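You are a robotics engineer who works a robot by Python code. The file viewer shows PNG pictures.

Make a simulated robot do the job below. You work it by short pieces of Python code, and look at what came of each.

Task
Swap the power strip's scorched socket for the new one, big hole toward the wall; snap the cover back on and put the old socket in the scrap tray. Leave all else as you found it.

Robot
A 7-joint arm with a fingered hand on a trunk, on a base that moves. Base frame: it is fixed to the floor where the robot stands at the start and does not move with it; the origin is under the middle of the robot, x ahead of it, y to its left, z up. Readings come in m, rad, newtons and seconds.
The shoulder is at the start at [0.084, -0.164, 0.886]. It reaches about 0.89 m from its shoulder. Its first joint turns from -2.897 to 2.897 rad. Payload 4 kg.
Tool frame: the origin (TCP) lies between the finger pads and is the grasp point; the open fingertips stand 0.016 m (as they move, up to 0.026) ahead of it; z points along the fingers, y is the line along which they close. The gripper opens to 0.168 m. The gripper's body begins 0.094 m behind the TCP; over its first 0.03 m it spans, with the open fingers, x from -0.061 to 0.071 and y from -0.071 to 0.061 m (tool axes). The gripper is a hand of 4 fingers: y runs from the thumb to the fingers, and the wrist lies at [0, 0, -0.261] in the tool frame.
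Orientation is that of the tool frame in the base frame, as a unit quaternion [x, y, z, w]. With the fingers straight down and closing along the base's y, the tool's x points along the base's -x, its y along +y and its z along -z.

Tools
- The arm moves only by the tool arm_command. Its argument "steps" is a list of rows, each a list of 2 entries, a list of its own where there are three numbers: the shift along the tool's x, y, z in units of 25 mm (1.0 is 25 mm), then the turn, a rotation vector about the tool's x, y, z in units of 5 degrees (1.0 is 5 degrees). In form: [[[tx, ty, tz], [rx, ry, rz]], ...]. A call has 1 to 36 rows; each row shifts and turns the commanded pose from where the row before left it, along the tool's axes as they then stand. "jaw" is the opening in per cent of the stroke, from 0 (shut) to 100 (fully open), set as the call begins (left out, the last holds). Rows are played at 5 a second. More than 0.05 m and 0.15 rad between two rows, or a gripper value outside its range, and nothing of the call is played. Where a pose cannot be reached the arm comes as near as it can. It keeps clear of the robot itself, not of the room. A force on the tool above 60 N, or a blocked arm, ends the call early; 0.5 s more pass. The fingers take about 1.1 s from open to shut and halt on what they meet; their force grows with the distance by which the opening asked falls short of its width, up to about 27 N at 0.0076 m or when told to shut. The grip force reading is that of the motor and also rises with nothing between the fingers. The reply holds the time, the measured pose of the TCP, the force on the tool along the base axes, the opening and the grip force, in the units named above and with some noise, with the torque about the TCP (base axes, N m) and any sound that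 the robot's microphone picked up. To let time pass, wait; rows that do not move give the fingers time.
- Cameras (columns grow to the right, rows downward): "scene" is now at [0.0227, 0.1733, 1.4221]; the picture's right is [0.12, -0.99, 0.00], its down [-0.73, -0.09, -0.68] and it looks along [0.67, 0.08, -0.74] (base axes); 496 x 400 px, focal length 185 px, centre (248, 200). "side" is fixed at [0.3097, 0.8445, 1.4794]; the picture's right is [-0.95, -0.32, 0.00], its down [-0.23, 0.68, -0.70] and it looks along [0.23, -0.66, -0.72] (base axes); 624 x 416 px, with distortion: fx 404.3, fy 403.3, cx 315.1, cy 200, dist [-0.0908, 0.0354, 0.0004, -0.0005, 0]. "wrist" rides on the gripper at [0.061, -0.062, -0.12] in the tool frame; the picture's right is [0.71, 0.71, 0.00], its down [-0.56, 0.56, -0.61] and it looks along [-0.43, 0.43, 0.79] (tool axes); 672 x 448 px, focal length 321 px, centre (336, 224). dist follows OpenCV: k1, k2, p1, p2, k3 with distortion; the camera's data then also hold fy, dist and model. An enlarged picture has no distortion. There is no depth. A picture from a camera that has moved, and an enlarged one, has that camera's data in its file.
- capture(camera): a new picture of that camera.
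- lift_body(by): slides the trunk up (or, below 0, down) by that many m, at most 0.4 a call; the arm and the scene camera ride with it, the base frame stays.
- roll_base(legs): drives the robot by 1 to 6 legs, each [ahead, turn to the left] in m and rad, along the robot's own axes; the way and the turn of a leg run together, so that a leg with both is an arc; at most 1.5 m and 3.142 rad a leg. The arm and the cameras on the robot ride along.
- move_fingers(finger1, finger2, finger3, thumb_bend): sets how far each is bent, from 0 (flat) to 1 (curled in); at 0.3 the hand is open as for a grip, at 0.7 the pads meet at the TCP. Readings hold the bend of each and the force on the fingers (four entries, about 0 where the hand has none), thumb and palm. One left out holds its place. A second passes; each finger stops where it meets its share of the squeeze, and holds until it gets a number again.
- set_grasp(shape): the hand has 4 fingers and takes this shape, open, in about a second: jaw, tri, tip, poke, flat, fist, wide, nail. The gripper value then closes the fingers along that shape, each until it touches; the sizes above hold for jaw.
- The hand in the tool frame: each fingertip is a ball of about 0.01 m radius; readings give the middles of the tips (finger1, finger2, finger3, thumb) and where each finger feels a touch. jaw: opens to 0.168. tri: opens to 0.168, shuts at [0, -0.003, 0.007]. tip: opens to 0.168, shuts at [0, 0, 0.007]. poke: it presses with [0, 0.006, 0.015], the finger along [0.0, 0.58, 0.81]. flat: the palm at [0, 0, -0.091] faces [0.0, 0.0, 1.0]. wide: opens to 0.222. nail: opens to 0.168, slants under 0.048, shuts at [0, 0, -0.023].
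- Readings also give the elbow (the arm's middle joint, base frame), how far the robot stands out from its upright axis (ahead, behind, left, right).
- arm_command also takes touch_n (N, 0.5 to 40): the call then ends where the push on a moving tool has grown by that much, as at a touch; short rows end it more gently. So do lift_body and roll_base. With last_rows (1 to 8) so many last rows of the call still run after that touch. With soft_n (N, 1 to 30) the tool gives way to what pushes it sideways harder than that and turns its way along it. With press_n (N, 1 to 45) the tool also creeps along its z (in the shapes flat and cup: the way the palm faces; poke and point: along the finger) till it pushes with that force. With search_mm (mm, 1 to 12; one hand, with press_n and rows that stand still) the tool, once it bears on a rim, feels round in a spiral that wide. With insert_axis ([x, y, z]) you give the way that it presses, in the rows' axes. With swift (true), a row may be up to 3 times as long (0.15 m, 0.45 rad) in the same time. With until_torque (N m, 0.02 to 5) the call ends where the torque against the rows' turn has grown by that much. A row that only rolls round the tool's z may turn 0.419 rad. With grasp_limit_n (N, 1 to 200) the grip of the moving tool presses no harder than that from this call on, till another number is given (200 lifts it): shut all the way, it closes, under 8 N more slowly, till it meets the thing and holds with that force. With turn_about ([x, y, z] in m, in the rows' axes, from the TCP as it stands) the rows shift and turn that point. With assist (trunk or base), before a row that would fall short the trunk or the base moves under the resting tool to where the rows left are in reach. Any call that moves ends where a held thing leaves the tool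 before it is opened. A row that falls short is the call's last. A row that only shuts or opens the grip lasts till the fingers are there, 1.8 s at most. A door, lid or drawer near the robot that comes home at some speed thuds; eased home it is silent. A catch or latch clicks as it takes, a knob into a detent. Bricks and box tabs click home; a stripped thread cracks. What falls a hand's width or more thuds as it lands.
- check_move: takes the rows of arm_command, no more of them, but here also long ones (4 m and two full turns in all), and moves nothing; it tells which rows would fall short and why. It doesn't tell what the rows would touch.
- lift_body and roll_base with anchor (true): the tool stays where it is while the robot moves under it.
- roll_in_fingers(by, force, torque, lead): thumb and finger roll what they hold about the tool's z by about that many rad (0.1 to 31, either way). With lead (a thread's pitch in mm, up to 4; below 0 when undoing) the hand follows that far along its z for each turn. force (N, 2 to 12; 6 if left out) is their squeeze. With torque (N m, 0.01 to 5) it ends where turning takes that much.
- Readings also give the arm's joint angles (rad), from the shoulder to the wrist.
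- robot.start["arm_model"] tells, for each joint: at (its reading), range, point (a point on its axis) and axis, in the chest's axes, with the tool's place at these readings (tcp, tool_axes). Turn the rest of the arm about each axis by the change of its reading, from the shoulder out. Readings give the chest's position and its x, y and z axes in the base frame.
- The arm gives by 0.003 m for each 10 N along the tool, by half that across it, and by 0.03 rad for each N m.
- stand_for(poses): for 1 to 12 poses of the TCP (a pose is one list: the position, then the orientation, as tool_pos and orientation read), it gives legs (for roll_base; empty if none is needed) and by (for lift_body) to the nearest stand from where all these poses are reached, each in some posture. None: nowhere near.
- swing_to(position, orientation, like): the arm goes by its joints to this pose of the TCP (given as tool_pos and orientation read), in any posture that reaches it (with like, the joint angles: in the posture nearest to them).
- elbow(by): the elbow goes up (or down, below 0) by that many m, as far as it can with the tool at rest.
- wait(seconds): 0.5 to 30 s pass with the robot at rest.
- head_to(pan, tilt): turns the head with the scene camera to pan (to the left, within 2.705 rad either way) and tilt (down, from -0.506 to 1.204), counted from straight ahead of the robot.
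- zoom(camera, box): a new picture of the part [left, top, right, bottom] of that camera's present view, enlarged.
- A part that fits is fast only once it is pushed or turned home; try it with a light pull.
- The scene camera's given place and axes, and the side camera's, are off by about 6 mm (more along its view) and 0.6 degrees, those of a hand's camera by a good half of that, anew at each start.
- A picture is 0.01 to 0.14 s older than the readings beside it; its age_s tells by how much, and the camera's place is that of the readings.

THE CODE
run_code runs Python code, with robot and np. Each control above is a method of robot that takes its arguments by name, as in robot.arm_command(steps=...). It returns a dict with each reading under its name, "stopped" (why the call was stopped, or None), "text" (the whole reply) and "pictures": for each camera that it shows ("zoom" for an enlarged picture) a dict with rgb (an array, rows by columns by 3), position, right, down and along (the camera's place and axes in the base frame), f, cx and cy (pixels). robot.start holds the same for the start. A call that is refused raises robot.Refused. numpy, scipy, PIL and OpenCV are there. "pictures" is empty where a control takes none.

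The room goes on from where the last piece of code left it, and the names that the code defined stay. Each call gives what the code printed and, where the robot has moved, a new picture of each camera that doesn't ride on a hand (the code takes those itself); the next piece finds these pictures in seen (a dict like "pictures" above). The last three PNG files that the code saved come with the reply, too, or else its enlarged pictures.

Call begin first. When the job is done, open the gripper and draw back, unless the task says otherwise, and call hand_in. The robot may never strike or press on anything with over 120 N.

Request:
begin()

```text
The code runs in /workdir/runs/start0.
time: 0.0
tool_pos: [0.4106, -0.1784, 0.9992]
orientation: [0.0, 1.0, 0.001, 0.0]
force: [-0.5, -0.7, -0.2]
moment: [0.02, 0.04, -0.03]
gripper_width: 0.1678
finger_force: 0.0
shape: jaw
bend: [0.3, 0.3, 0.3, 0.3]
finger forces: [0.0, 0.0, 0.1, 0.0, 0.0, 0.0]
fingertips: [[0.0933, 0.0, 0.0069], [0.0007, 0.0928, 0.0064], [-0.0935, 0.0004, 0.0067], [-0.0002, -0.0926, 0.0069]]
joint angles: [1.428, -1.22, 0.089, 1.484, -0.792, 1.571, -0.986]
elbow: [0.1384, -0.1792, 1.2249]
trunk travel left (down, up): [-0.45, 0.14]
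robot x, y, heading: [-0.0022, 0.0008, 0.0]
stands out: [0.516, 0.255, 0.267, 0.284]
chest position: [-0.0, 0.0001, 0.9659]
chest axes: [[1.0, 0.0, 0.0], [0.0, 1.0, 0.0], [0.0, 0.0, 1.0]]
head pan, tilt: [0.124, 0.826]
at 0 s; pictures: scene, side
```

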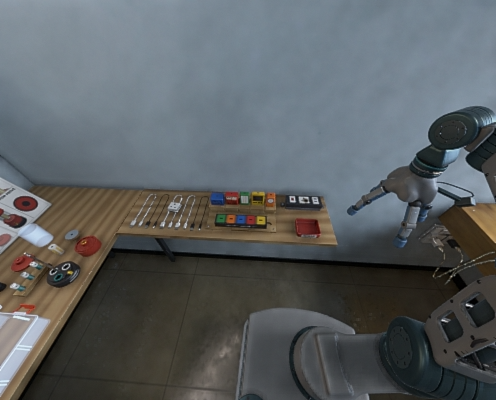

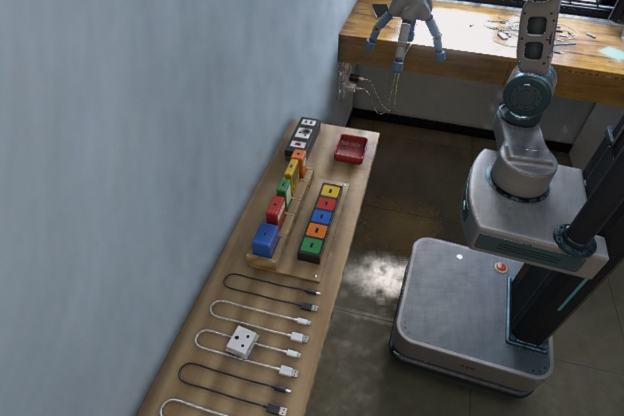

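```python
from PIL import Image
def save(p,n,s=1):
    im=Image.fromarray(p['rgb'])
    if s!=1: im=im.resize((int(im.width*s),int(im.height*s)),Image.LANCZOS)
    im.save(n)
print(robot.start.keys()); print(robot.start['arm_model'])
z=robot.zoom(camera='scene',box=[262,180,342,250]); save(z['pictures']['zoom'],'a.png')
print({k:v for k,v in z['pictures']['zoom'].items() if k!='rgb'}, z['pictures']['zoom']['rgb'].shape)
z=robot.zoom(camera='side',box=[270,105,390,185]); save(z['pictures']['zoom'],'b.png')
z=robot.zoom(camera='scene',box=[120,170,280,250]); save(z['pictures']['zoom'],'c.png')
```

```text
dict_keys(['stopped', 'text', 'time', 'tool_pos', 'orientation', 'force', 'moment', 'gripper_width', 'finger_force', 'shape', 'bend', 'finger forces', 'fingertips', 'joint angles', 'elbow', 'trunk travel left (down, up)', 'robot x, y, heading', 'stands out', 'chest position', 'chest axes', 'head pan, tilt', 'pictures', 'arm_model'])
{'at': [1.4282, -1.22016, 0.08849, 1.48301, -0.79273, 1.57027, -0.98611], 'range': [[-2.86234, 2.86234], [-2.35619, 2.35619], [-1.46608, 2.05949], [0.03491, 2.56563], [-1.46608, 1.46608], [-2.00713, 2.00713], [-3.00197, 3.00197]], 'point': [[0.06, 0.0, -0.1597], [0.0836, -0.1643, -0.0797], [0.0836, -0.1643, 0.0001], [0.1413, -0.1764, 0.2581], [0.3483, -0.2201, 0.294], [0.4107, -0.1788, 0.2939], [0.4107, -0.1788, 0.2239]], 'axis': [[0.0, 0.0, -1.0], [0.0, 0.0, -1.0], [0.2065, 0.9784, 0.0], [0.2065, 0.9784, 0.0], [-0.0006, 0.0001, -1.0], [-0.552, 0.8339, 0.0004], [-0.0001, 0.0004, -1.0]], 'slides': [False, False, False, False, False, False, False], 'tcp': [0.4107, -0.1787, 0.0331], 'tool_axes': [[-1.0, 0.0, 0.0001], [0.0, 1.0, 0.0004], [-0.0001, 0.0004, -1.0]]}
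{'position': array([0.0227, 0.1733, 1.4221]), 'right': array([ 0.1241, -0.9923,  0.    ]), 'down': array([-0.7297, -0.0912, -0.6776]), 'along': array([ 0.6724,  0.0841, -0.7354]), 'f': 1057.5, 'cx': -60.6, 'cy': 114.3, 'age_s': 0.023} (400, 496, 3)
at 0 s; pictures: a.png, b.png, c.png
```

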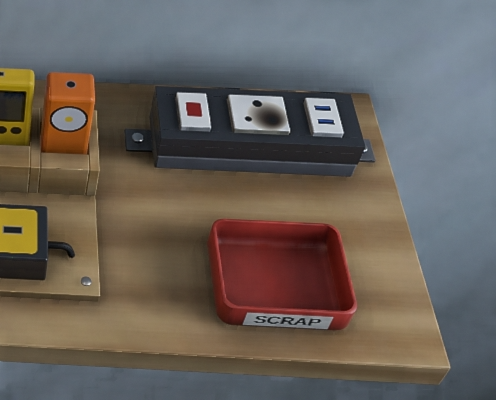

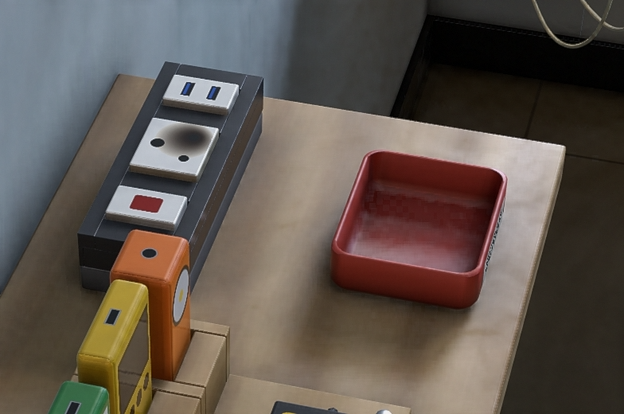

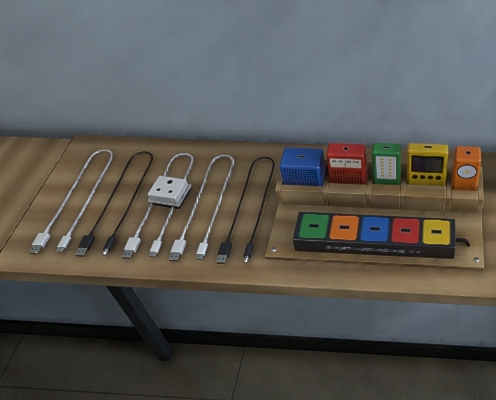

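```python
import cv2
def ray(p,u,v):
    if 'dist' in p and p.get('dist') is not None:
        K=np.array([[p['f'],0,p['cx']],[0,p.get('fy',p['f']),p['cy']],[0,0,1.]])
        x,y=cv2.undistortPoints(np.array([[[u,v]]],float),K,np.array(p['dist'],float))[0,0]
    else:
        x=(u-p['cx'])/p['f']; y=(v-p['cy'])/p['f']
    d=np.array(p['along'])+x*np.array(p['right'])+y*np.array(p['down'])
    return np.array(p['position'],float),d/np.linalg.norm(d)
def tri(*obs):
    A=np.zeros((3,3));b=np.zeros(3);rs=[]
    for p,u,v in obs:
        o,d=ray(p,u,v);M=np.eye(3)-np.outer(d,d);A+=M;b+=M@o;rs.append((o,d))
    X=np.linalg.solve(A,b)
    return X.round(4),[round(float(np.linalg.norm(np.cross(X-o,d))),4) for o,d in rs]
def onz(p,u,v,z):
    o,d=ray(p,u,v);return (o+d*(z-o[2])/d[2]).round(4)
def proj(p,X):
    v=np.array(X)-p['position'];z=v@p['along']
    return (p['cx']+p['f']*(v@p['right'])/z, p['cy']+p['f']*(v@p['down'])/z)
def Z(cam,box):
    return robot.zoom(camera=cam,box=box)['pictures']['zoom']
za=Z('scene',[262,180,342,250]); zb=Z('side',[270,105,390,185])
print('switch',tri((za,194,109),(zb,146,204)))
print('bighole',tri((za,257,103),(zb,157,143)))
print('table corner',tri((za,449,368),(zb,565,147)))
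print('table corner back',tri((za,369,93),(zb,119,75)))
print('cover corner',tri((za,365,148),(zb,264,77)))
zc=Z('scene',[150,185,200,225]); save(zc,'a.png',2)
zd=Z('side',[205,315,280,365]); save(zd,'b.png',1.5)
ze=Z('side',[275,110,335,170]); save(ze,'c.png',2)
```

```text
switch (array([0.6321, 0.0392, 0.7969]), [0.0049, 0.0049])
bighole (array([ 0.6449, -0.012 ,  0.7974]), [0.0051, 0.0051])
table corner (array([ 0.441 , -0.1381,  0.7562]), [0.0046, 0.0046])
table corner back (array([ 0.7122, -0.1235,  0.754 ]), [0.0051, 0.0051])
cover corner (array([ 0.6102, -0.0942,  0.7938]), [0.0057, 0.0057])
at 0 s; pictures: a.png, b.png, c.png
```

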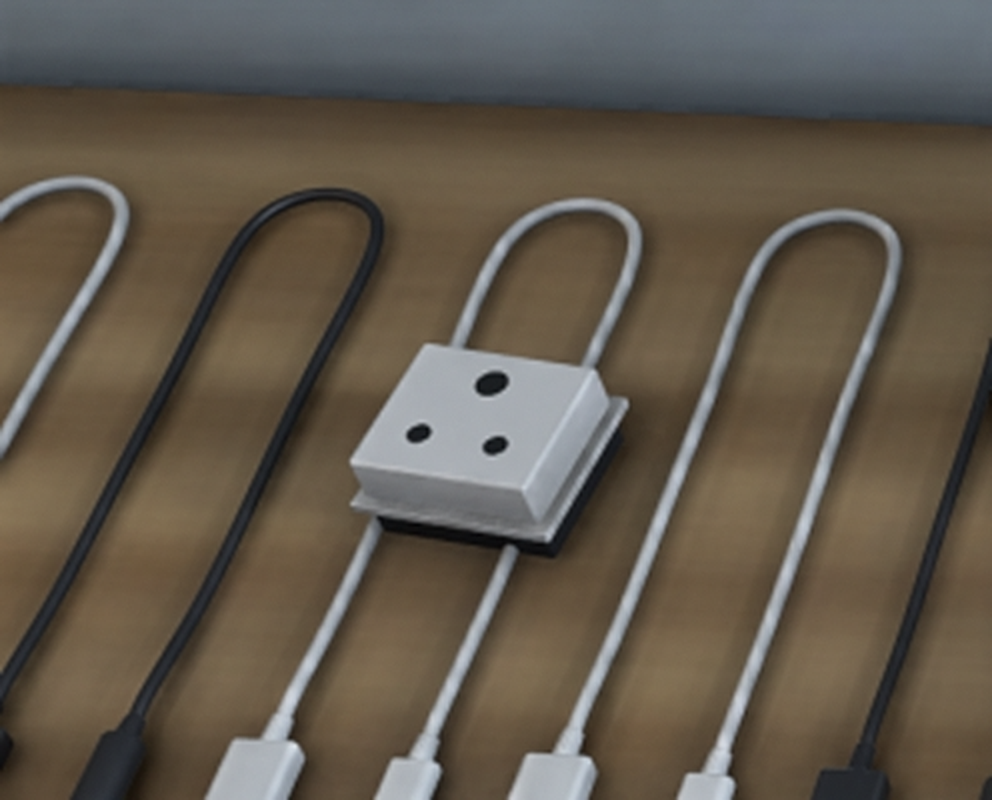

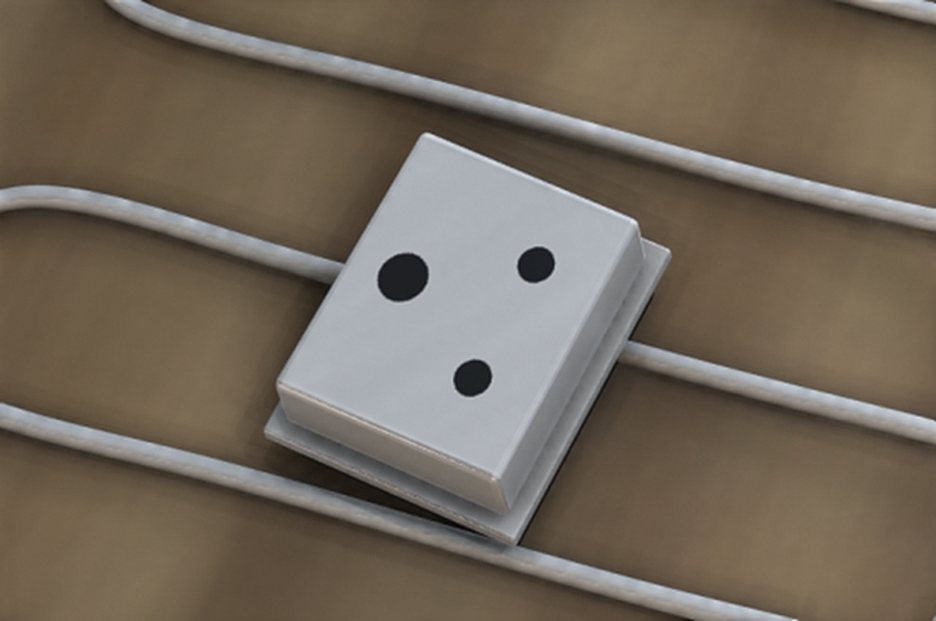

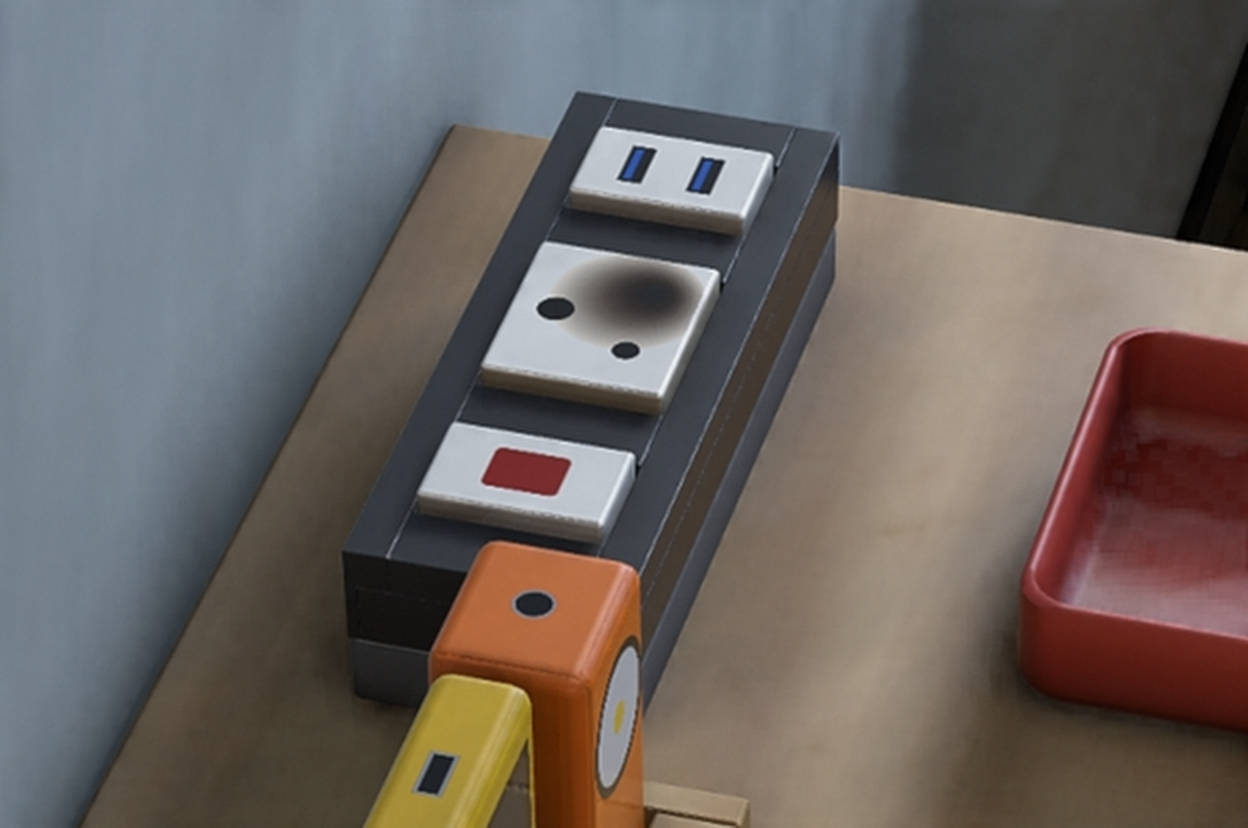

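```python
from scipy.spatial.transform import Rotation as Rot
print('new big hole',tri((zc,491/2,383/2),(zd,403/1.5,277/1.5)))
print('new small l',tri((zc,418/2,433/2),(zd,472/1.5,378/1.5)))
print('new small r',tri((zc,495/2,445/2),(zd,536/1.5,264/1.5)))
S={'r':robot.start}
def upd(r):
    S['r']=r; return r
def pose():
    r=S['r']; return np.array(r['tool_pos'],float),Rot.from_quat(r['orientation'])
def show(r,extra=()):
    ks=['stopped','time','tool_pos','orientation','force','moment','gripper_width','finger_force']+list(extra)
    print({k:(np.round(r[k],4).tolist() if isinstance(r.get(k),(list,np.ndarray)) else r.get(k)) for k in ks})
R0=Rot.from_quat([0,1,0,0])
def Rz(deg): return Rot.from_euler('z',deg,degrees=True)*R0
def rows_to(p1,R1=None,step=0.02,rstep=0.1,p0=None,Rs=None):
    if p0 is None: p0,Rs=pose()
    if R1 is None: R1=Rs
    p1=np.array(p1,float)
    rv=(Rs.inv()*R1).as_rotvec()
    n=int(max(1,np.ceil(np.linalg.norm(p1-p0)/step),np.ceil(np.linalg.norm(rv)/rstep)))
    rows=[]
    for i in range(n):
        Ri=Rs*Rot.from_rotvec(rv*i/n)
        rows.append([(Ri.inv().apply((p1-p0)/n)/0.025).tolist(),(rv/n/np.radians(5)).tolist()])
    return rows
ZR=[[0,0,0],[0,0,0]]
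def goto(p1,R1=None,step=0.02,rstep=0.1,hold=0,quiet=False,**kw):
    rows=rows_to(p1,R1,step,rstep)+[ZR]*hold
    while rows:
        r=upd(robot.arm_command(steps=rows[:36],**kw)); rows=rows[36:]
        if r['stopped']: break
    if not quiet: show(r)
    return r
def cap(cam='wrist',n=None,s=1):
    p=robot.capture(camera=cam)['pictures'][cam]
    if n: save(p,n,s)
    return p
print(robot.check_move(steps=rows_to([0.56,-0.06,0.95],R0))['text'])
r=goto([0.56,-0.06,0.95],R0,jaw=60)
print(r['text'])
w1=cap('wrist','a.png',1.5)
```

```text
new big hole (array([0.5492, 0.5819, 0.7757]), [0.0032, 0.0032])
new small l (array([0.5322, 0.5927, 0.7755]), [0.0032, 0.0032])
new small r (array([0.5308, 0.5734, 0.7758]), [0.0032, 0.0032])
every row is in reach
fingertips at the last pose, as now bent (base frame): [[0.467, -0.061, 0.943], [0.56, 0.032, 0.943], [0.653, -0.061, 0.943], [0.56, -0.154, 0.943]]
{'stopped': None, 'time': 2.5, 'tool_pos': [0.5592, -0.0616, 0.9497], 'orientation': [0.0, 1.0, 0.001, -0.001], 'force': [0.3, -0.4, 0.8], 'moment': [0.03, 0.02, 0.0], 'gripper_width': 0.1005, 'finger_force': 0.1}
time: 2.5
tool_pos: [0.5592, -0.0616, 0.9497]
orientation: [0.0, 1.0, 0.001, -0.001]
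force: [0.3, -0.4, 0.8]
moment: [0.03, 0.02, 0.0]
gripper_width: 0.1005
finger_force: 0.1
shape: jaw
bend: [0.46, 0.46, 0.46, 0.46]
finger forces: [0.0, 0.1, 0.0, 0.0, 0.0, 0.0]
fingertips: [[0.0595, -0.0002, 0.0074], [0.0004, 0.06, 0.0072], [-0.0602, 0.0001, 0.0077], [-0.0002, -0.0604, 0.0074]]
joint angles: [1.117, -1.218, 0.524, 1.049, -0.632, 1.571, -0.836]
elbow: [0.2934, -0.1357, 1.1754]
joints allow a turn about the tool's z of: [5.585, -2.793]
trunk travel left (down, up): [-0.45, 0.14]
robot x, y, heading: [-0.0022, 0.0008, 0.0]
stands out: [0.652, 0.255, 0.267, 0.267]
chest position: [-0.0003, 0.0, 0.9659]
chest axes: [[1.0, 0.0, 0.0003], [0.0, 1.0, 0.0002], [-0.0003, -0.0002, 1.0]]
head pan, tilt: [0.124, 0.826]
at 2 s; pictures: scene, side, a.png
```

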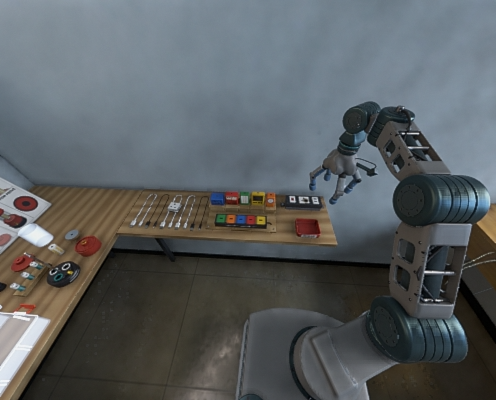

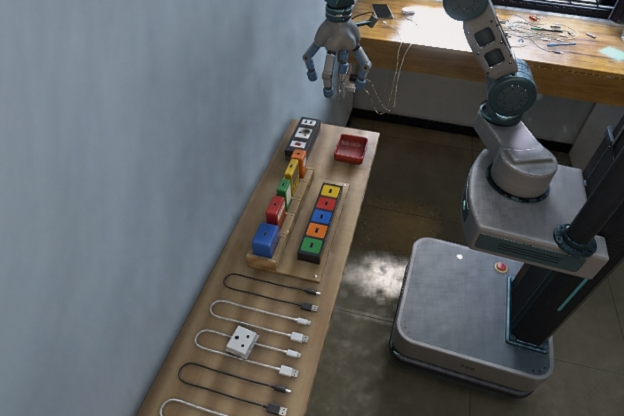

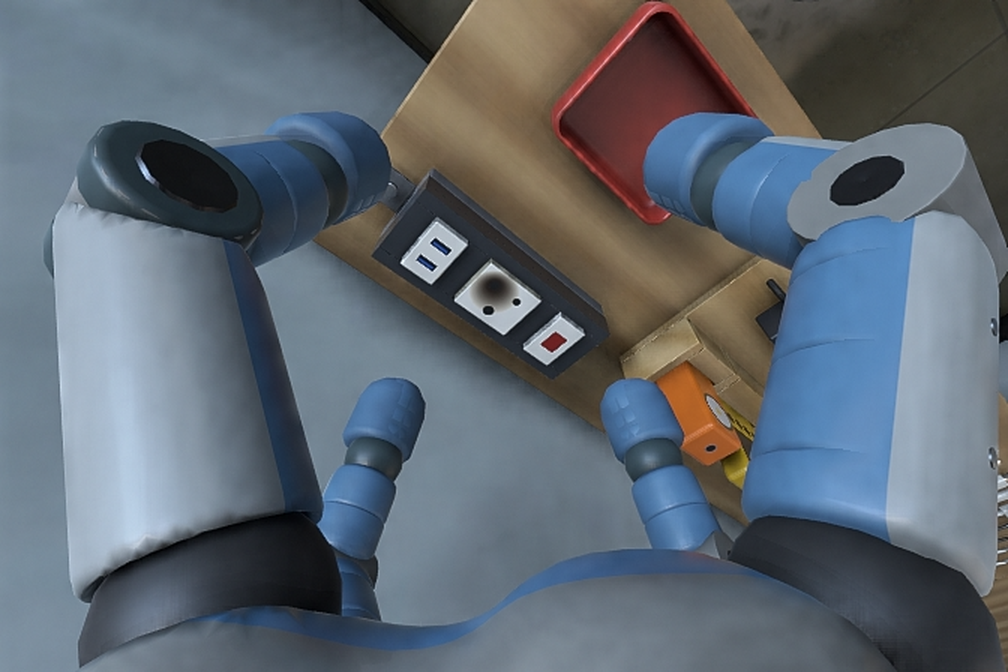

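```python
wz1=Z('wrist',[235,100,425,265]); save(wz1,'a.png',1.5)
print({k:v for k,v in wz1.items() if k!='rgb'}, wz1['rgb'].shape)
h=Z('side',[280,0,400,110]); save(h,'c.png',1.5)
r=goto([0.57,0.03,0.92],R0)
w2=cap('wrist','b.png',1.5)
```

```text
{'position': array([ 0.4978, -0.1235,  1.0709]), 'right': array([-0.7068,  0.7074,  0.0023]), 'down': array([0.5592, 0.5567, 0.6143]), 'along': array([ 0.4332,  0.4355, -0.7891]), 'f': 871.4, 'cx': 352.3, 'cy': 336.7, 'age_s': 0.038} (448, 672, 3)
{'stopped': None, 'time': 4.0, 'tool_pos': [0.571, 0.0293, 0.9195], 'orientation': [0.0, 1.0, 0.001, 0.0], 'force': [-0.2, -0.2, 0.1], 'moment': [-0.02, -0.01, -0.03], 'gripper_width': 0.1005, 'finger_force': 0.0}
at 4 s; pictures: scene, side, a.png, c.png, b.png
```

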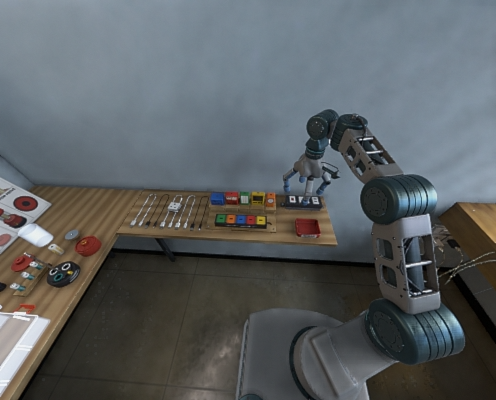

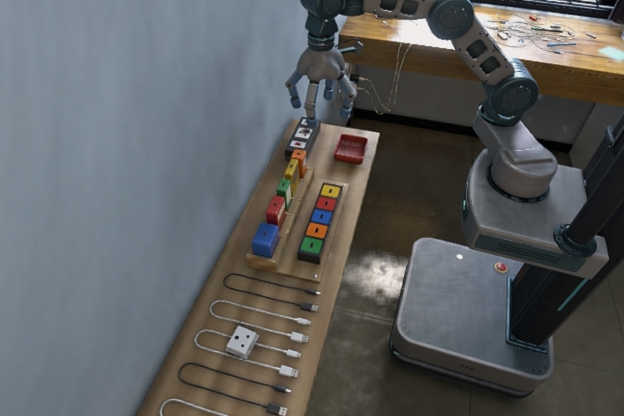

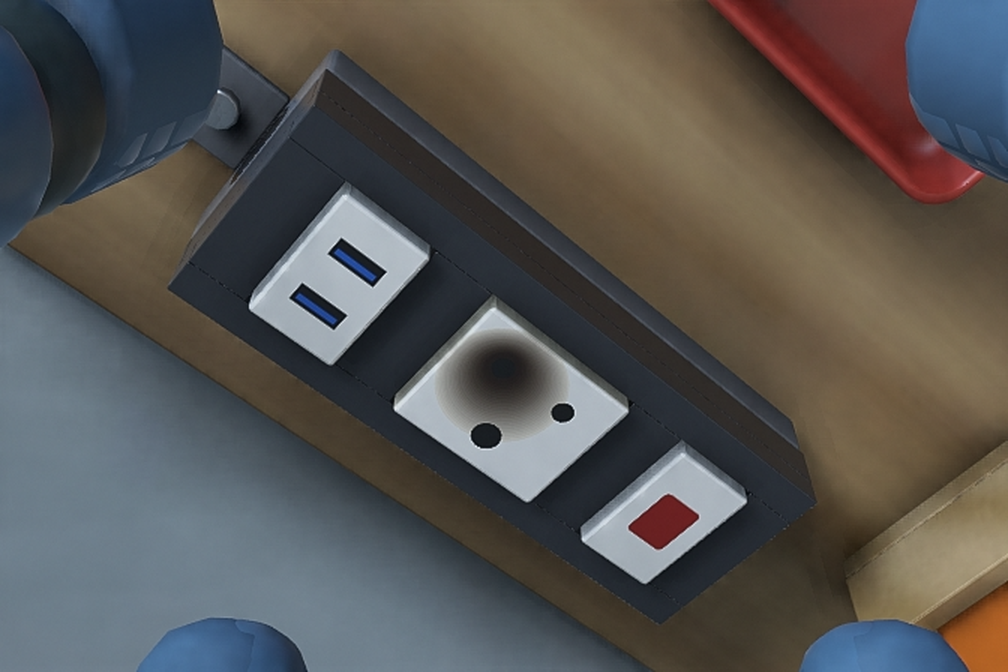

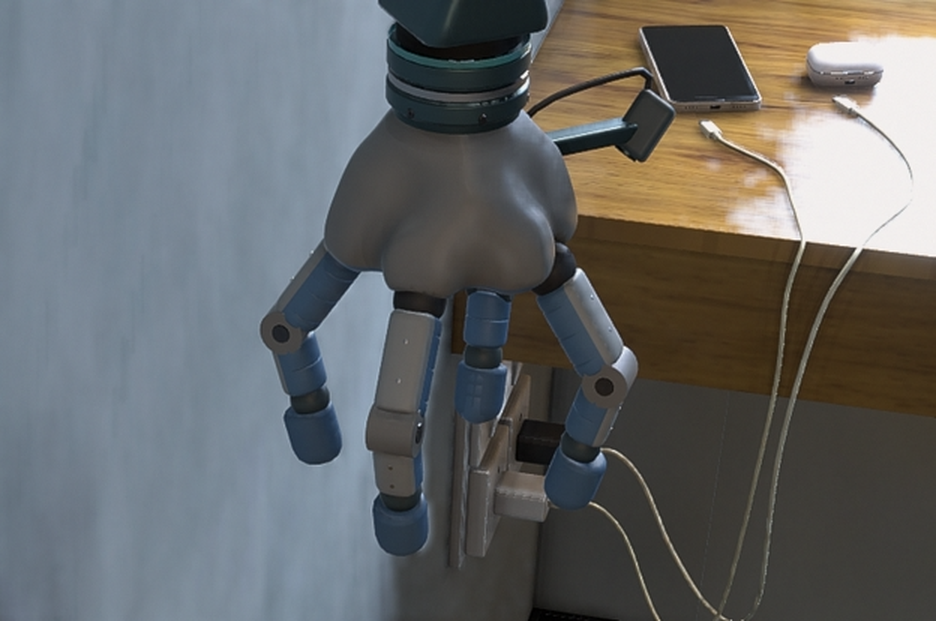

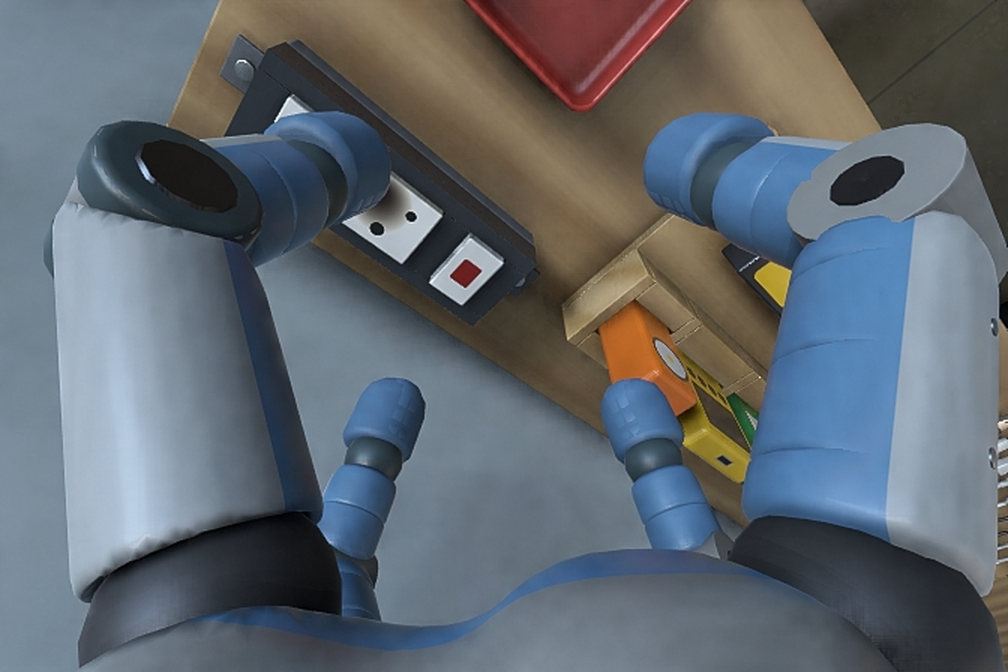

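```python
wz2=Z('wrist',[130,10,380,230]); 
r=goto([0.585,-0.15,0.88],R0)
w3=cap('wrist','a.png',1.5)
u,v=proj(w3,[0.635,-0.06,0.78]); print(u,v)
wz3=Z('wrist',[int(u-100),int(v-70),int(u+110),int(v+70)]); save(wz3,'b.png',1.5)
save(wz2,'c.png',1.5)
```

```text
{'stopped': None, 'time': 6.5, 'tool_pos': [0.5861, -0.1494, 0.8824], 'orientation': [0.0, 1.0, -0.003, 0.0], 'force': [-0.2, -1.2, -0.1], 'moment': [0.03, 0.01, -0.03], 'gripper_width': 0.1005, 'finger_force': 0.0}
367.08506691479846 235.81225941298706
at 6 s; pictures: scene, side, a.png, b.png, c.png
```

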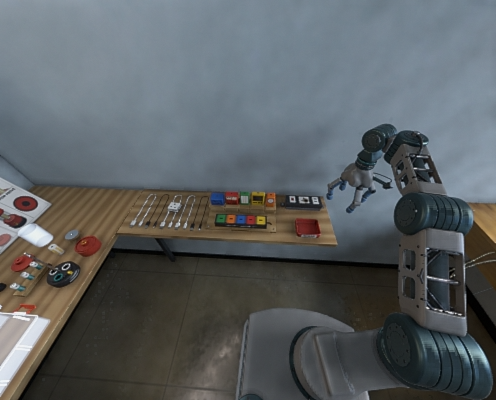

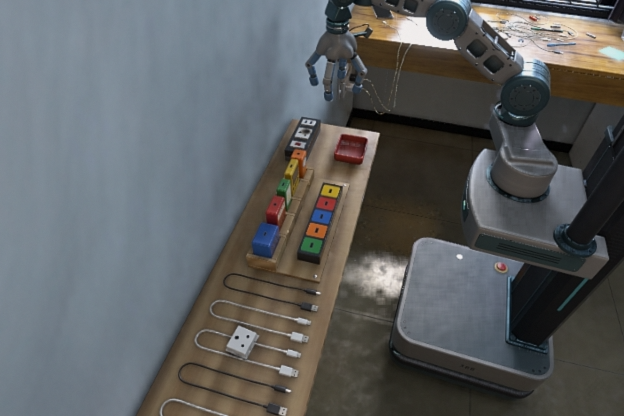

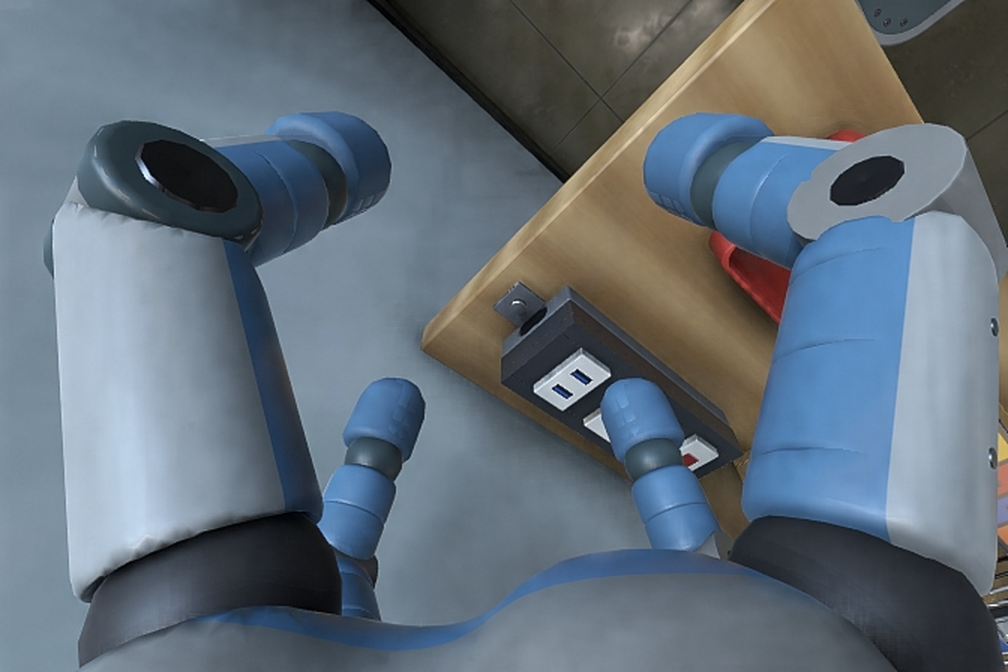

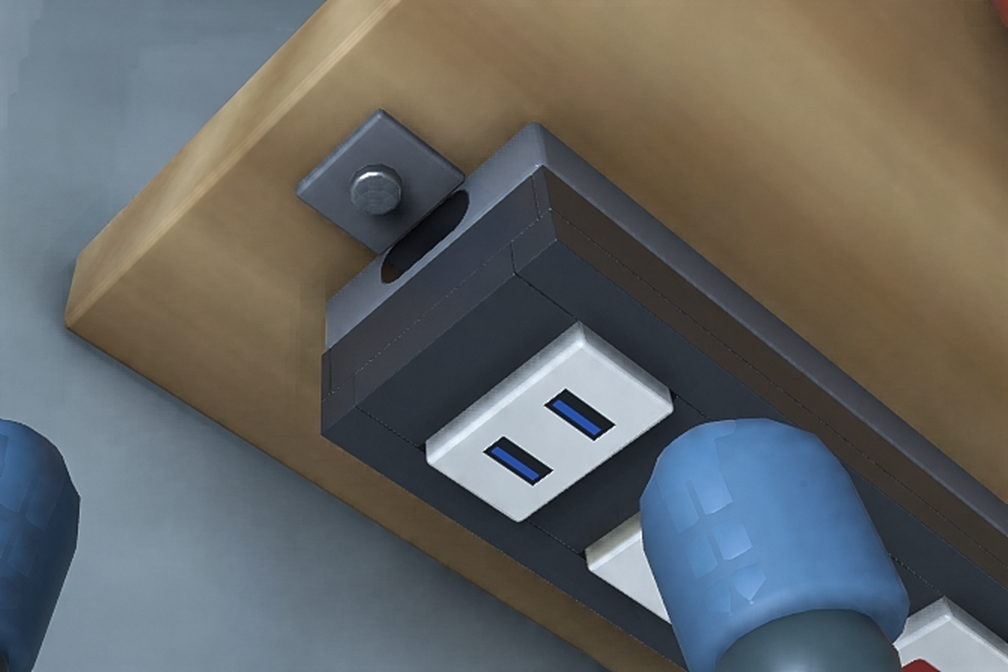

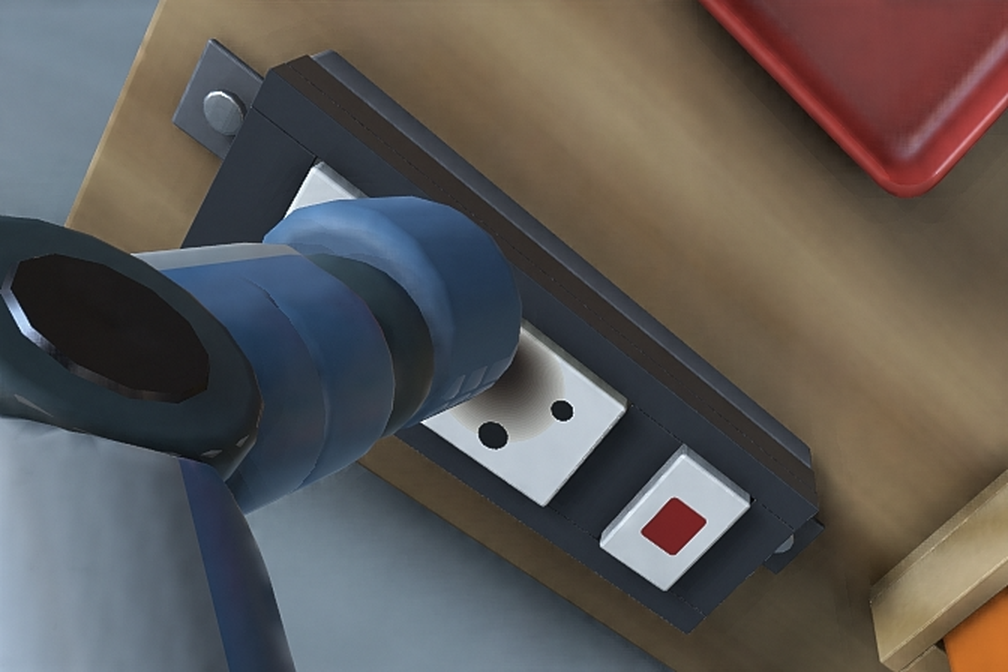

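```python
def T(*o,s=1.5): return tri(*[(p,u/s,v/s) for p,u,v in o])
print('cover FR top',T((wz1,315,102),(wz2,271,69),(wz3,556,238)))
print('cover BR top',T((wz1,168,289),(wz3,321,433)))
print('cover BL top',T((wz1,661,623),(wz2,689,633)))
print('cover FL top',T((wz1,816,501),(wz2,819,510)))
print('cover FR bottom',T((wz1,327,69),(wz2,309,55),(wz3,545,165)))
print('base FR bottom',T((wz1,336,50),(wz2,329,50),(wz3,535,122)))
print('usb FR',T((wz1,346,192),(wz3,583,341)))
print('usb BR',T((wz1,249,305),(wz3,427,459)))
print('usb BL',T((wz1,331,365),(wz3,517,522)))
print('usb FL',T((wz1,430,256),(wz3,673,409)))
print('sock BL',T((wz1,527,503),(wz2,545,506)))
print('sock FL',T((wz1,628,411),(wz2,626,408)))
print('sock BR',T((wz1,394,408),(wz3,588,569)))
print('big',T((wz1,486,435),(wz2,493,435)))
print('switch',T((wz1,664,521),(wz2,673,526)))
print('table back corner',onz(wz3,66/1.5,325/1.5,0.755), onz(wz3,600/1.5,668/1.5,0.755), onz(wz1,630/1.5,660/1.5,0.755))
print('stand corner',T((wz1,846,578),(wz2,870,598)))
for nm,(u,v) in dict(FR=(493,306),BR=(394,408),BL=(527,503),FL=(628,411)).items(): print(nm,onz(wz1,u/1.5,v/1.5,0.797))
```

```text
cover FR top (array([ 0.6023, -0.0817,  0.8007]), [0.001, 0.0013, 0.0008])
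cover BR top (array([ 0.6589, -0.0787,  0.8022]), [0.0003, 0.0003])
cover BL top (array([0.6505, 0.0825, 0.8002]), [0.0006, 0.0006])
cover FL top (array([0.5941, 0.0805, 0.7976]), [0.0008, 0.0008])
cover FR bottom (array([ 0.6021, -0.0815,  0.7794]), [0.0008, 0.0011, 0.001])
base FR bottom (array([ 0.6026, -0.0812,  0.7647]), [0.0004, 0.0014, 0.0011])
usb FR (array([ 0.6096, -0.0663,  0.8074]), [0.0002, 0.0002])
usb BR (array([ 0.6469, -0.0639,  0.8065]), [0.0001, 0.0001])
usb BL (array([ 0.6462, -0.0402,  0.8062]), [0.0001, 0.0001])
usb FL (array([ 0.6085, -0.043 ,  0.8067]), [0.0001, 0.0001])
sock BL (array([0.6451, 0.0238, 0.8029]), [0.0003, 0.0003])
sock FL (array([0.6072, 0.0209, 0.8033]), [0.0005, 0.0005])
sock BR (array([ 0.6445, -0.0219,  0.807 ]), [0.0001, 0.0001])
big (array([0.637 , 0.001 , 0.8038]), [0.0006, 0.0006])
switch (array([0.6233, 0.0521, 0.8053]), [0.0008, 0.0008])
table back corner [ 0.7061 -0.107   0.755 ] [0.6976 0.0587 0.755 ] [0.6939 0.122  0.755 ]
stand corner (array([0.6128, 0.1266, 0.7755]), [0.0003, 0.0003])
FR [ 0.6117 -0.0206  0.797 ]
BR [ 0.6501 -0.0181  0.797 ]
BL [0.6479 0.0269 0.797 ]
FL [0.6093 0.0242 0.797 ]
at 6 s; pictures: none, as the robot has not moved
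```

```python
wzb=Z('wrist',[230,0,400,130]); save(wzb,'a.png',1.5)
sb=Z('scene',[330,235,410,295]); save(sb,'b.png',1.5)
# photo-consistency for wall plane between wrist views
n=np.array([np.cos(np.radians(3)),np.sin(np.radians(3)),0]); t=np.array([-n[1],n[0],0])
def samp(p,P):
    v=P-p['position']; z=v@p['along']
    u=p['cx']+p['f']*(v@p['right'])/z; w=p['cy']+p['f']*(v@p['down'])/z
    return u,w
print('table edge d:',[ (onz(wz3,66/1.5,325/1.5,z)@n, onz(wz1,630/1.5,660/1.5,z)@n) for z in (0.755,0.76,0.765)], 'strip centre d',np.array([0.6265,0.001,0])@n)
r=goto([0.55,-0.10,0.90],R0,jaw=40,hold=3)
print(r['fingertips'],r['bend'])
w4=cap('wrist','c.png',1.5)
```

```text
table edge d: [(np.float64(0.6995323671722096), np.float64(0.6993340208278379)), (np.float64(0.695827395338983), np.float64(0.6960341590407513)), (np.float64(0.6920225605522808), np.float64(0.6927342972536645))] strip centre d 0.6256937394799834
{'stopped': None, 'time': 8.1, 'tool_pos': [0.5486, -0.0995, 0.8987], 'orientation': [0.0, 1.0, 0.001, 0.0], 'force': [0.3, -1.1, 0.0], 'moment': [0.01, -0.05, 0.0], 'gripper_width': 0.0655, 'finger_force': 0.0}
[[0.0426, 0.0003, 0.0066], [0.0007, 0.0416, 0.0067], [-0.0411, -0.0005, 0.0068], [-0.0001, -0.043, 0.0075]] [0.54, 0.54, 0.54, 0.54]
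at 8 s; pictures: scene, side, a.png, b.png, c.png
```

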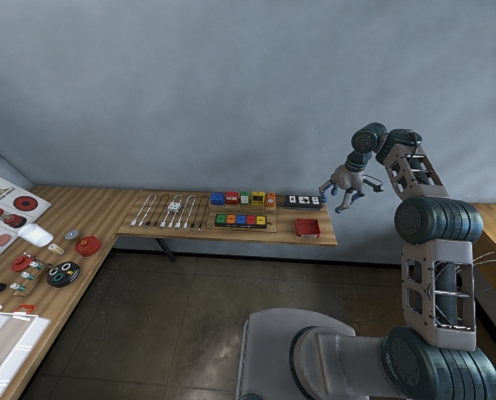

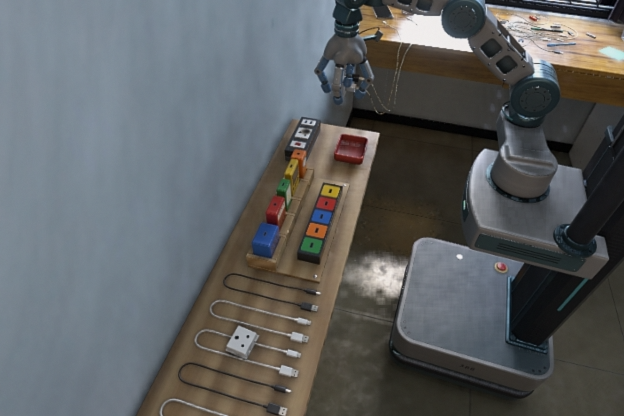

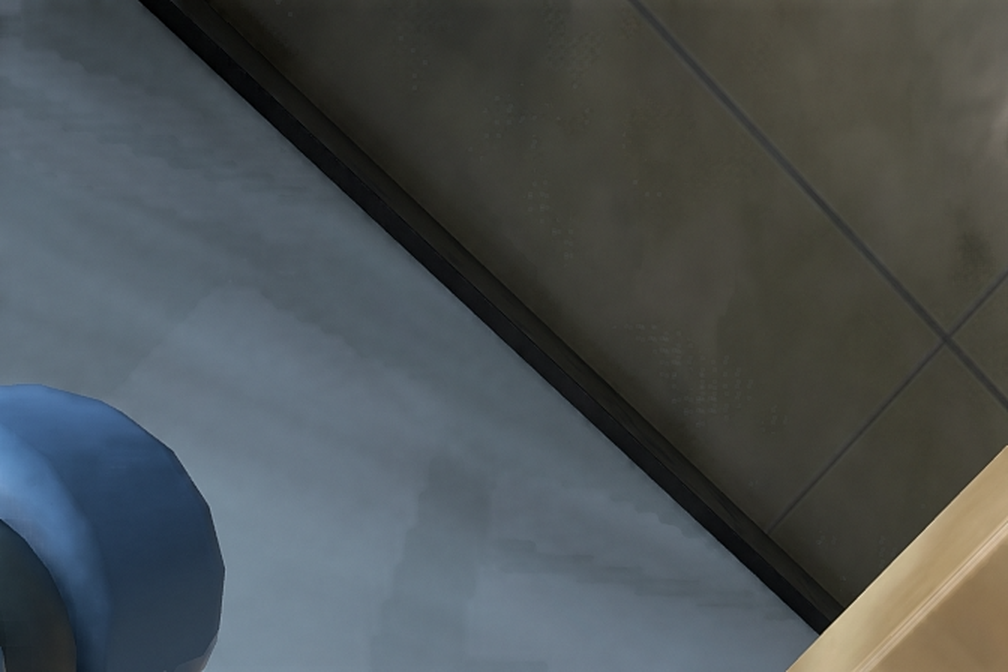

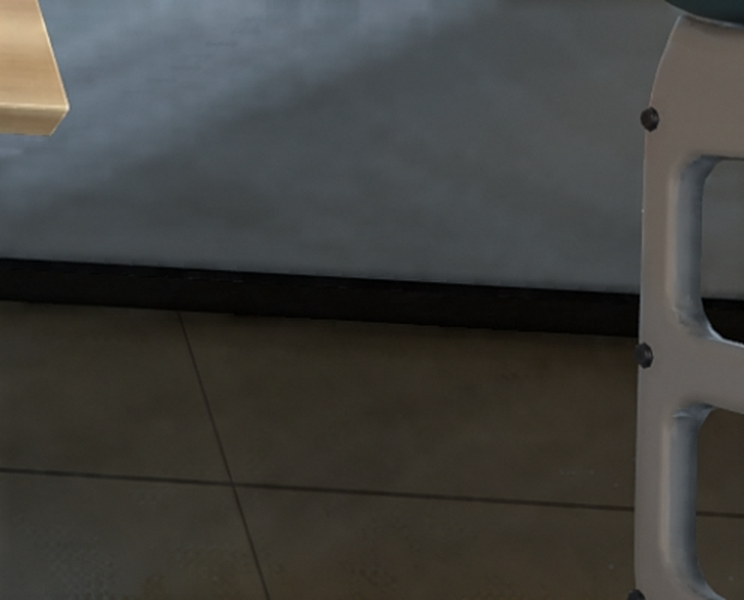

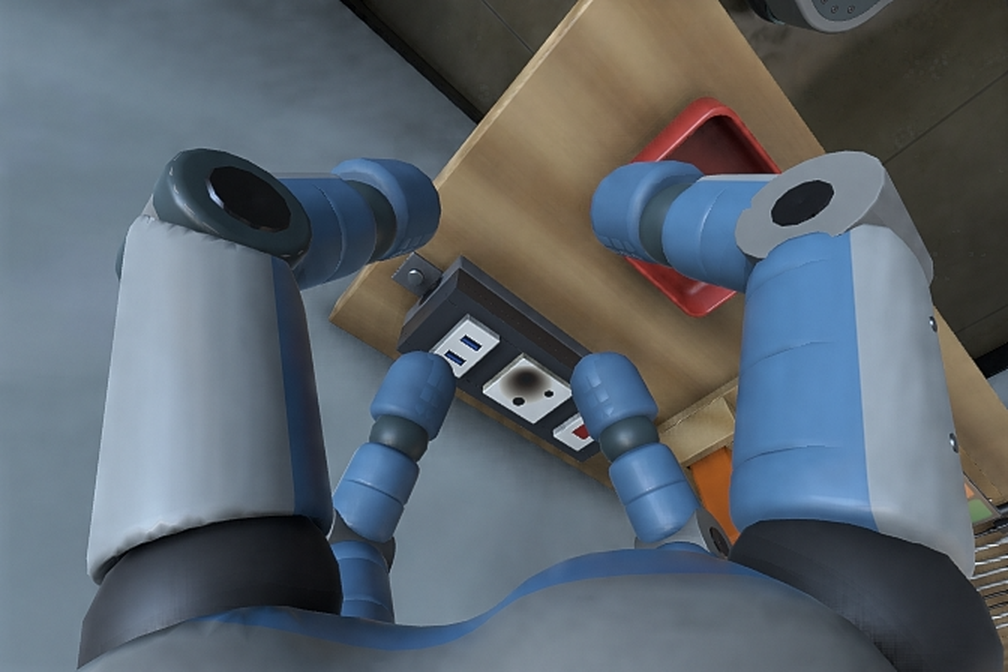

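```python
for (u,v) in [(766,533),(480,265)]:
    print('floor/skirt', onz(wzb,u/1.5,v/1.5,0)@n)
for (u,v) in [(820,635),(140,0)]:
    print('skirt top/wall', [round(onz(wzb,u/1.5,v/1.5,z)@n,4) for z in (0.06,0.08,0.1)])
print('scene floor', onz(sb,180/1.5,311/1.5,0)@n,[round(onz(sb,180/1.5,268/1.5,z)@n,4) for z in (0.06,0.08,0.1)])
# knuckle: finger1 (tool +x) hub on side facing camera (tool y=-0.011)
def intool(p,tp,u,v,axis,val):
    o,d=ray(p,u,v); o=R0.inv().apply(o-tp); d=R0.inv().apply(d)
    return (o+d*(val-o[axis])/d[axis]).round(4)
for p,tp,a,b in [(w1,[0.5592,-0.0616,0.9497],(867,181),(188,175)),(w4,[0.5486,-0.0995,0.8987],(803,203),(249,198))]:
    print([intool(p,np.array(tp),a[0]/1.5,a[1]/1.5,1,-y) for y in (0.01,0.012)],[intool(p,np.array(tp),b[0]/1.5,b[1]/1.5,0,y) for y in (0.01,0.012)])
    
print(intool(w4,np.array([0.5486,-0.0995,0.8987]),884/1.5,175/1.5,1,-0.011))
h=Z('side',[290,10,410,120]); save(h,'c.png',1.5)
h2=Z('scene',[310,150,390,220]); save(h2,'b.png',1.5)
```

```text
floor/skirt 0.6806035016099998
floor/skirt 0.6842360846812343
skirt top/wall [np.float64(0.6902), np.float64(0.6864), np.float64(0.6826)]
skirt top/wall [np.float64(0.6947), np.float64(0.6908), np.float64(0.6869)]
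scene floor 0.6904317500457938 [np.float64(0.6997), np.float64(0.69), np.float64(0.6801)]
[array([ 0.0798, -0.01  , -0.0564]), array([ 0.0791, -0.012 , -0.0589])] [array([ 0.01  , -0.0775, -0.0491]), array([ 0.012 , -0.0769, -0.0519])]
[array([ 0.0719, -0.01  , -0.0521]), array([ 0.0714, -0.012 , -0.0548])] [array([ 0.01  , -0.069 , -0.0453]), array([ 0.012 , -0.0687, -0.0483])]
[ 0.0799 -0.011  -0.0584]
at 8 s; pictures: c.png, b.png
```

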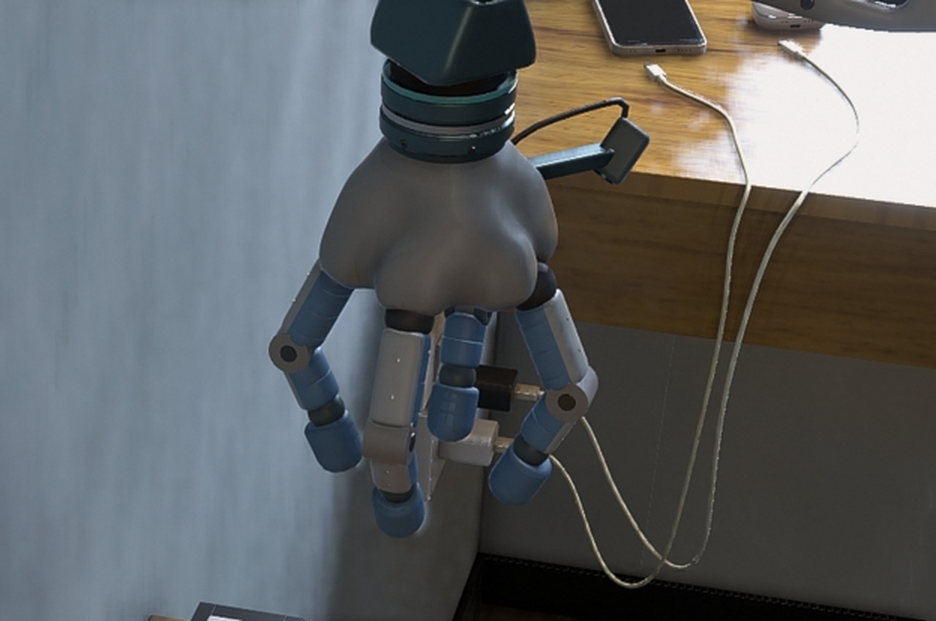

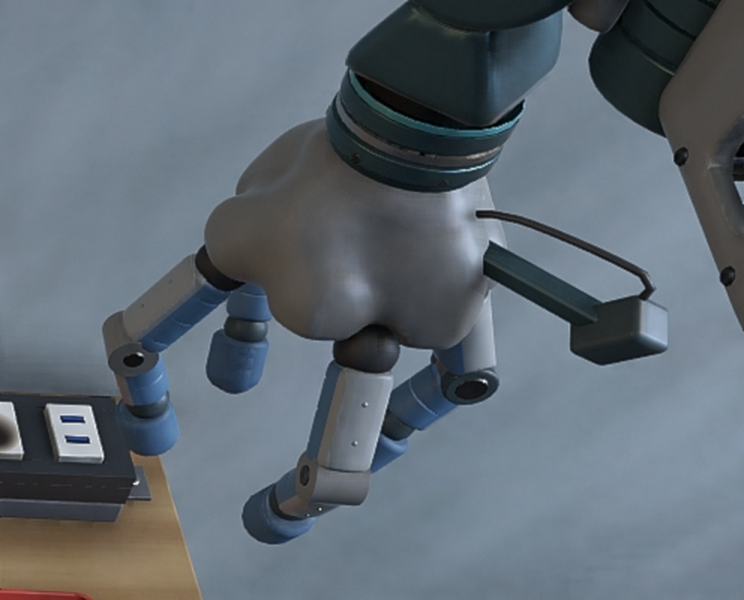

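```python
goto([0.48,-0.05,0.97],R0)
ims=[]
def hand_pic():
    p=pose()[0]
    sp=robot.start['pictures']['side']
    u,v=proj(sp,p+[0,0,0.05])
    return Z('side',[int(u-70),max(0,int(v-55)),int(u+70),max(0,int(v-55))+110])['rgb']
for sh,j in [('tri',35),('tip',35),('nail',25),('poke',None)]:
    r=upd(robot.set_grasp(shape=sh)); print(sh,r['fingertips'],r['bend'])
    if j is not None:
        r=upd(robot.arm_command(steps=[ZR]*5,jaw=j)); print(sh,j,r['gripper_width'],r['fingertips'],r['bend'])
    ims.append(hand_pic())
Image.fromarray(np.vstack([np.hstack(ims[:2]),np.hstack(ims[2:])])).save('a.png')
r=upd(robot.set_grasp(shape='jaw'))
ims=[]
for b in [(0.85,0.7,0.2,0.45),(1.0,0.55,1.0,0.55),(0.0,0.8,0.1,0.4),(0.4,0.6,0.9,0.3)]:
    if b[0]==1.0: b=(1.0,0.4,0.4,0.4)
    r=upd(robot.move_fingers(finger1=0.3,finger2=0.3,finger3=0.3,thumb_bend=0.3))
    if b==(0.85,0.7,0.2,0.45): b=(0.85,0.4,0.2,0.45)
    r=upd(robot.move_fingers(finger1=b[0],finger2=b[1],finger3=b[2],thumb_bend=b[3])); print(b,r['fingertips'],r['bend'],r['finger forces'])
    ims.append(hand_pic())
Image.fromarray(np.vstack([np.hstack(ims[:2]),np.hstack(ims[2:])])).save('b.png')
r=upd(robot.set_grasp(shape='jaw'))
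```

```text
{'stopped': None, 'time': 9.8, 'tool_pos': [0.4809, -0.0504, 0.9704], 'orientation': [0.0, 1.0, 0.0, 0.001], 'force': [-0.2, -1.2, -0.3], 'moment': [-0.01, 0.01, 0.01], 'gripper_width': 0.0655, 'finger_force': 0.0}
tri [[0.0924, 0.0005, 0.0071], [-0.0006, 0.092, 0.0068], [-0.0922, -0.0004, 0.0078], [0.0, -0.0929, 0.006]] [0.31, 0.31, 0.31, 0.3]
tri 35 0.0578 [[0.039, -0.0001, 0.0077], [0.0006, 0.0387, 0.0073], [-0.0384, 0.0001, 0.0076], [-0.0004, -0.0385, 0.0074]] [0.56, 0.56, 0.56, 0.56]
tip [[0.1179, 0.0001, -0.007], [0.0001, 0.0911, 0.0066], [-0.1163, -0.0001, -0.0057], [0.0004, -0.093, 0.0074]] [0.1, 0.3, 0.12, 0.29]
tip 35 0.059 [[0.1234, 0.0, -0.0114], [0.0004, 0.0389, 0.0068], [-0.1236, 0.0003, -0.013], [0.0, -0.039, 0.006]] [0.05, 0.56, 0.04, 0.56]
nail [[0.1234, 0.0, -0.0114], [0.0003, 0.0924, 0.0077], [-0.1236, 0.0003, -0.013], [-0.0012, -0.093, 0.0061]] [0.05, 0.31, 0.04, 0.3]
nail 25 0.0421 [[0.1237, -0.0004, -0.0131], [-0.0003, 0.0294, -0.0234], [-0.1236, 0.0003, -0.013], [0.0001, -0.0303, -0.0232]] [0.05, 0.66, 0.05, 0.45]
poke [[0.0209, 0.0004, -0.0219], [-0.0006, 0.0186, -0.0228], [-0.0204, -0.0001, -0.0221], [0.0009, 0.0062, 0.0051]] [0.73, 0.73, 0.72, 0.7]
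(0.85, 0.4, 0.2, 0.45) [[0.0445, 0.0, 0.0127], [0.0001, 0.079, 0.0079], [-0.1063, 0.0001, 0.0001], [0.0005, -0.0617, 0.0076]] [0.52, 0.37, 0.2, 0.45] [0.0, 0.1, 0.0, 0.1, 0.0, 0.1]
(1.0, 0.4, 0.4, 0.4) [[0.0414, 0.0009, 0.0119], [-0.0007, 0.0787, 0.0065], [-0.0792, 0.0003, 0.0065], [-0.0004, -0.0723, 0.0068]] [0.54, 0.37, 0.37, 0.4] [0.1, 0.1, 0.1, 0.0, 0.0, 0.1]
(0.0, 0.8, 0.1, 0.4) [[0.1258, 0.0001, -0.0141], [-0.0005, 0.0383, 0.0118], [-0.119, 0.0001, -0.0086], [-0.0003, -0.0713, 0.0066]] [0.0, 0.55, 0.1, 0.4] [0.0, 0.0, 0.0, 0.0, 0.1, 0.0]
(0.4, 0.6, 0.9, 0.3) [[0.0821, 0.0, 0.0075], [0.0003, 0.0368, 0.01], [-0.0433, 0.0003, 0.0126], [0.0007, -0.0938, 0.0066]] [0.35, 0.56, 0.53, 0.3] [0.0, 0.1, 0.1, 0.1, 0.0, 0.1]
at 35 s; pictures: scene, side, a.png, b.png
```

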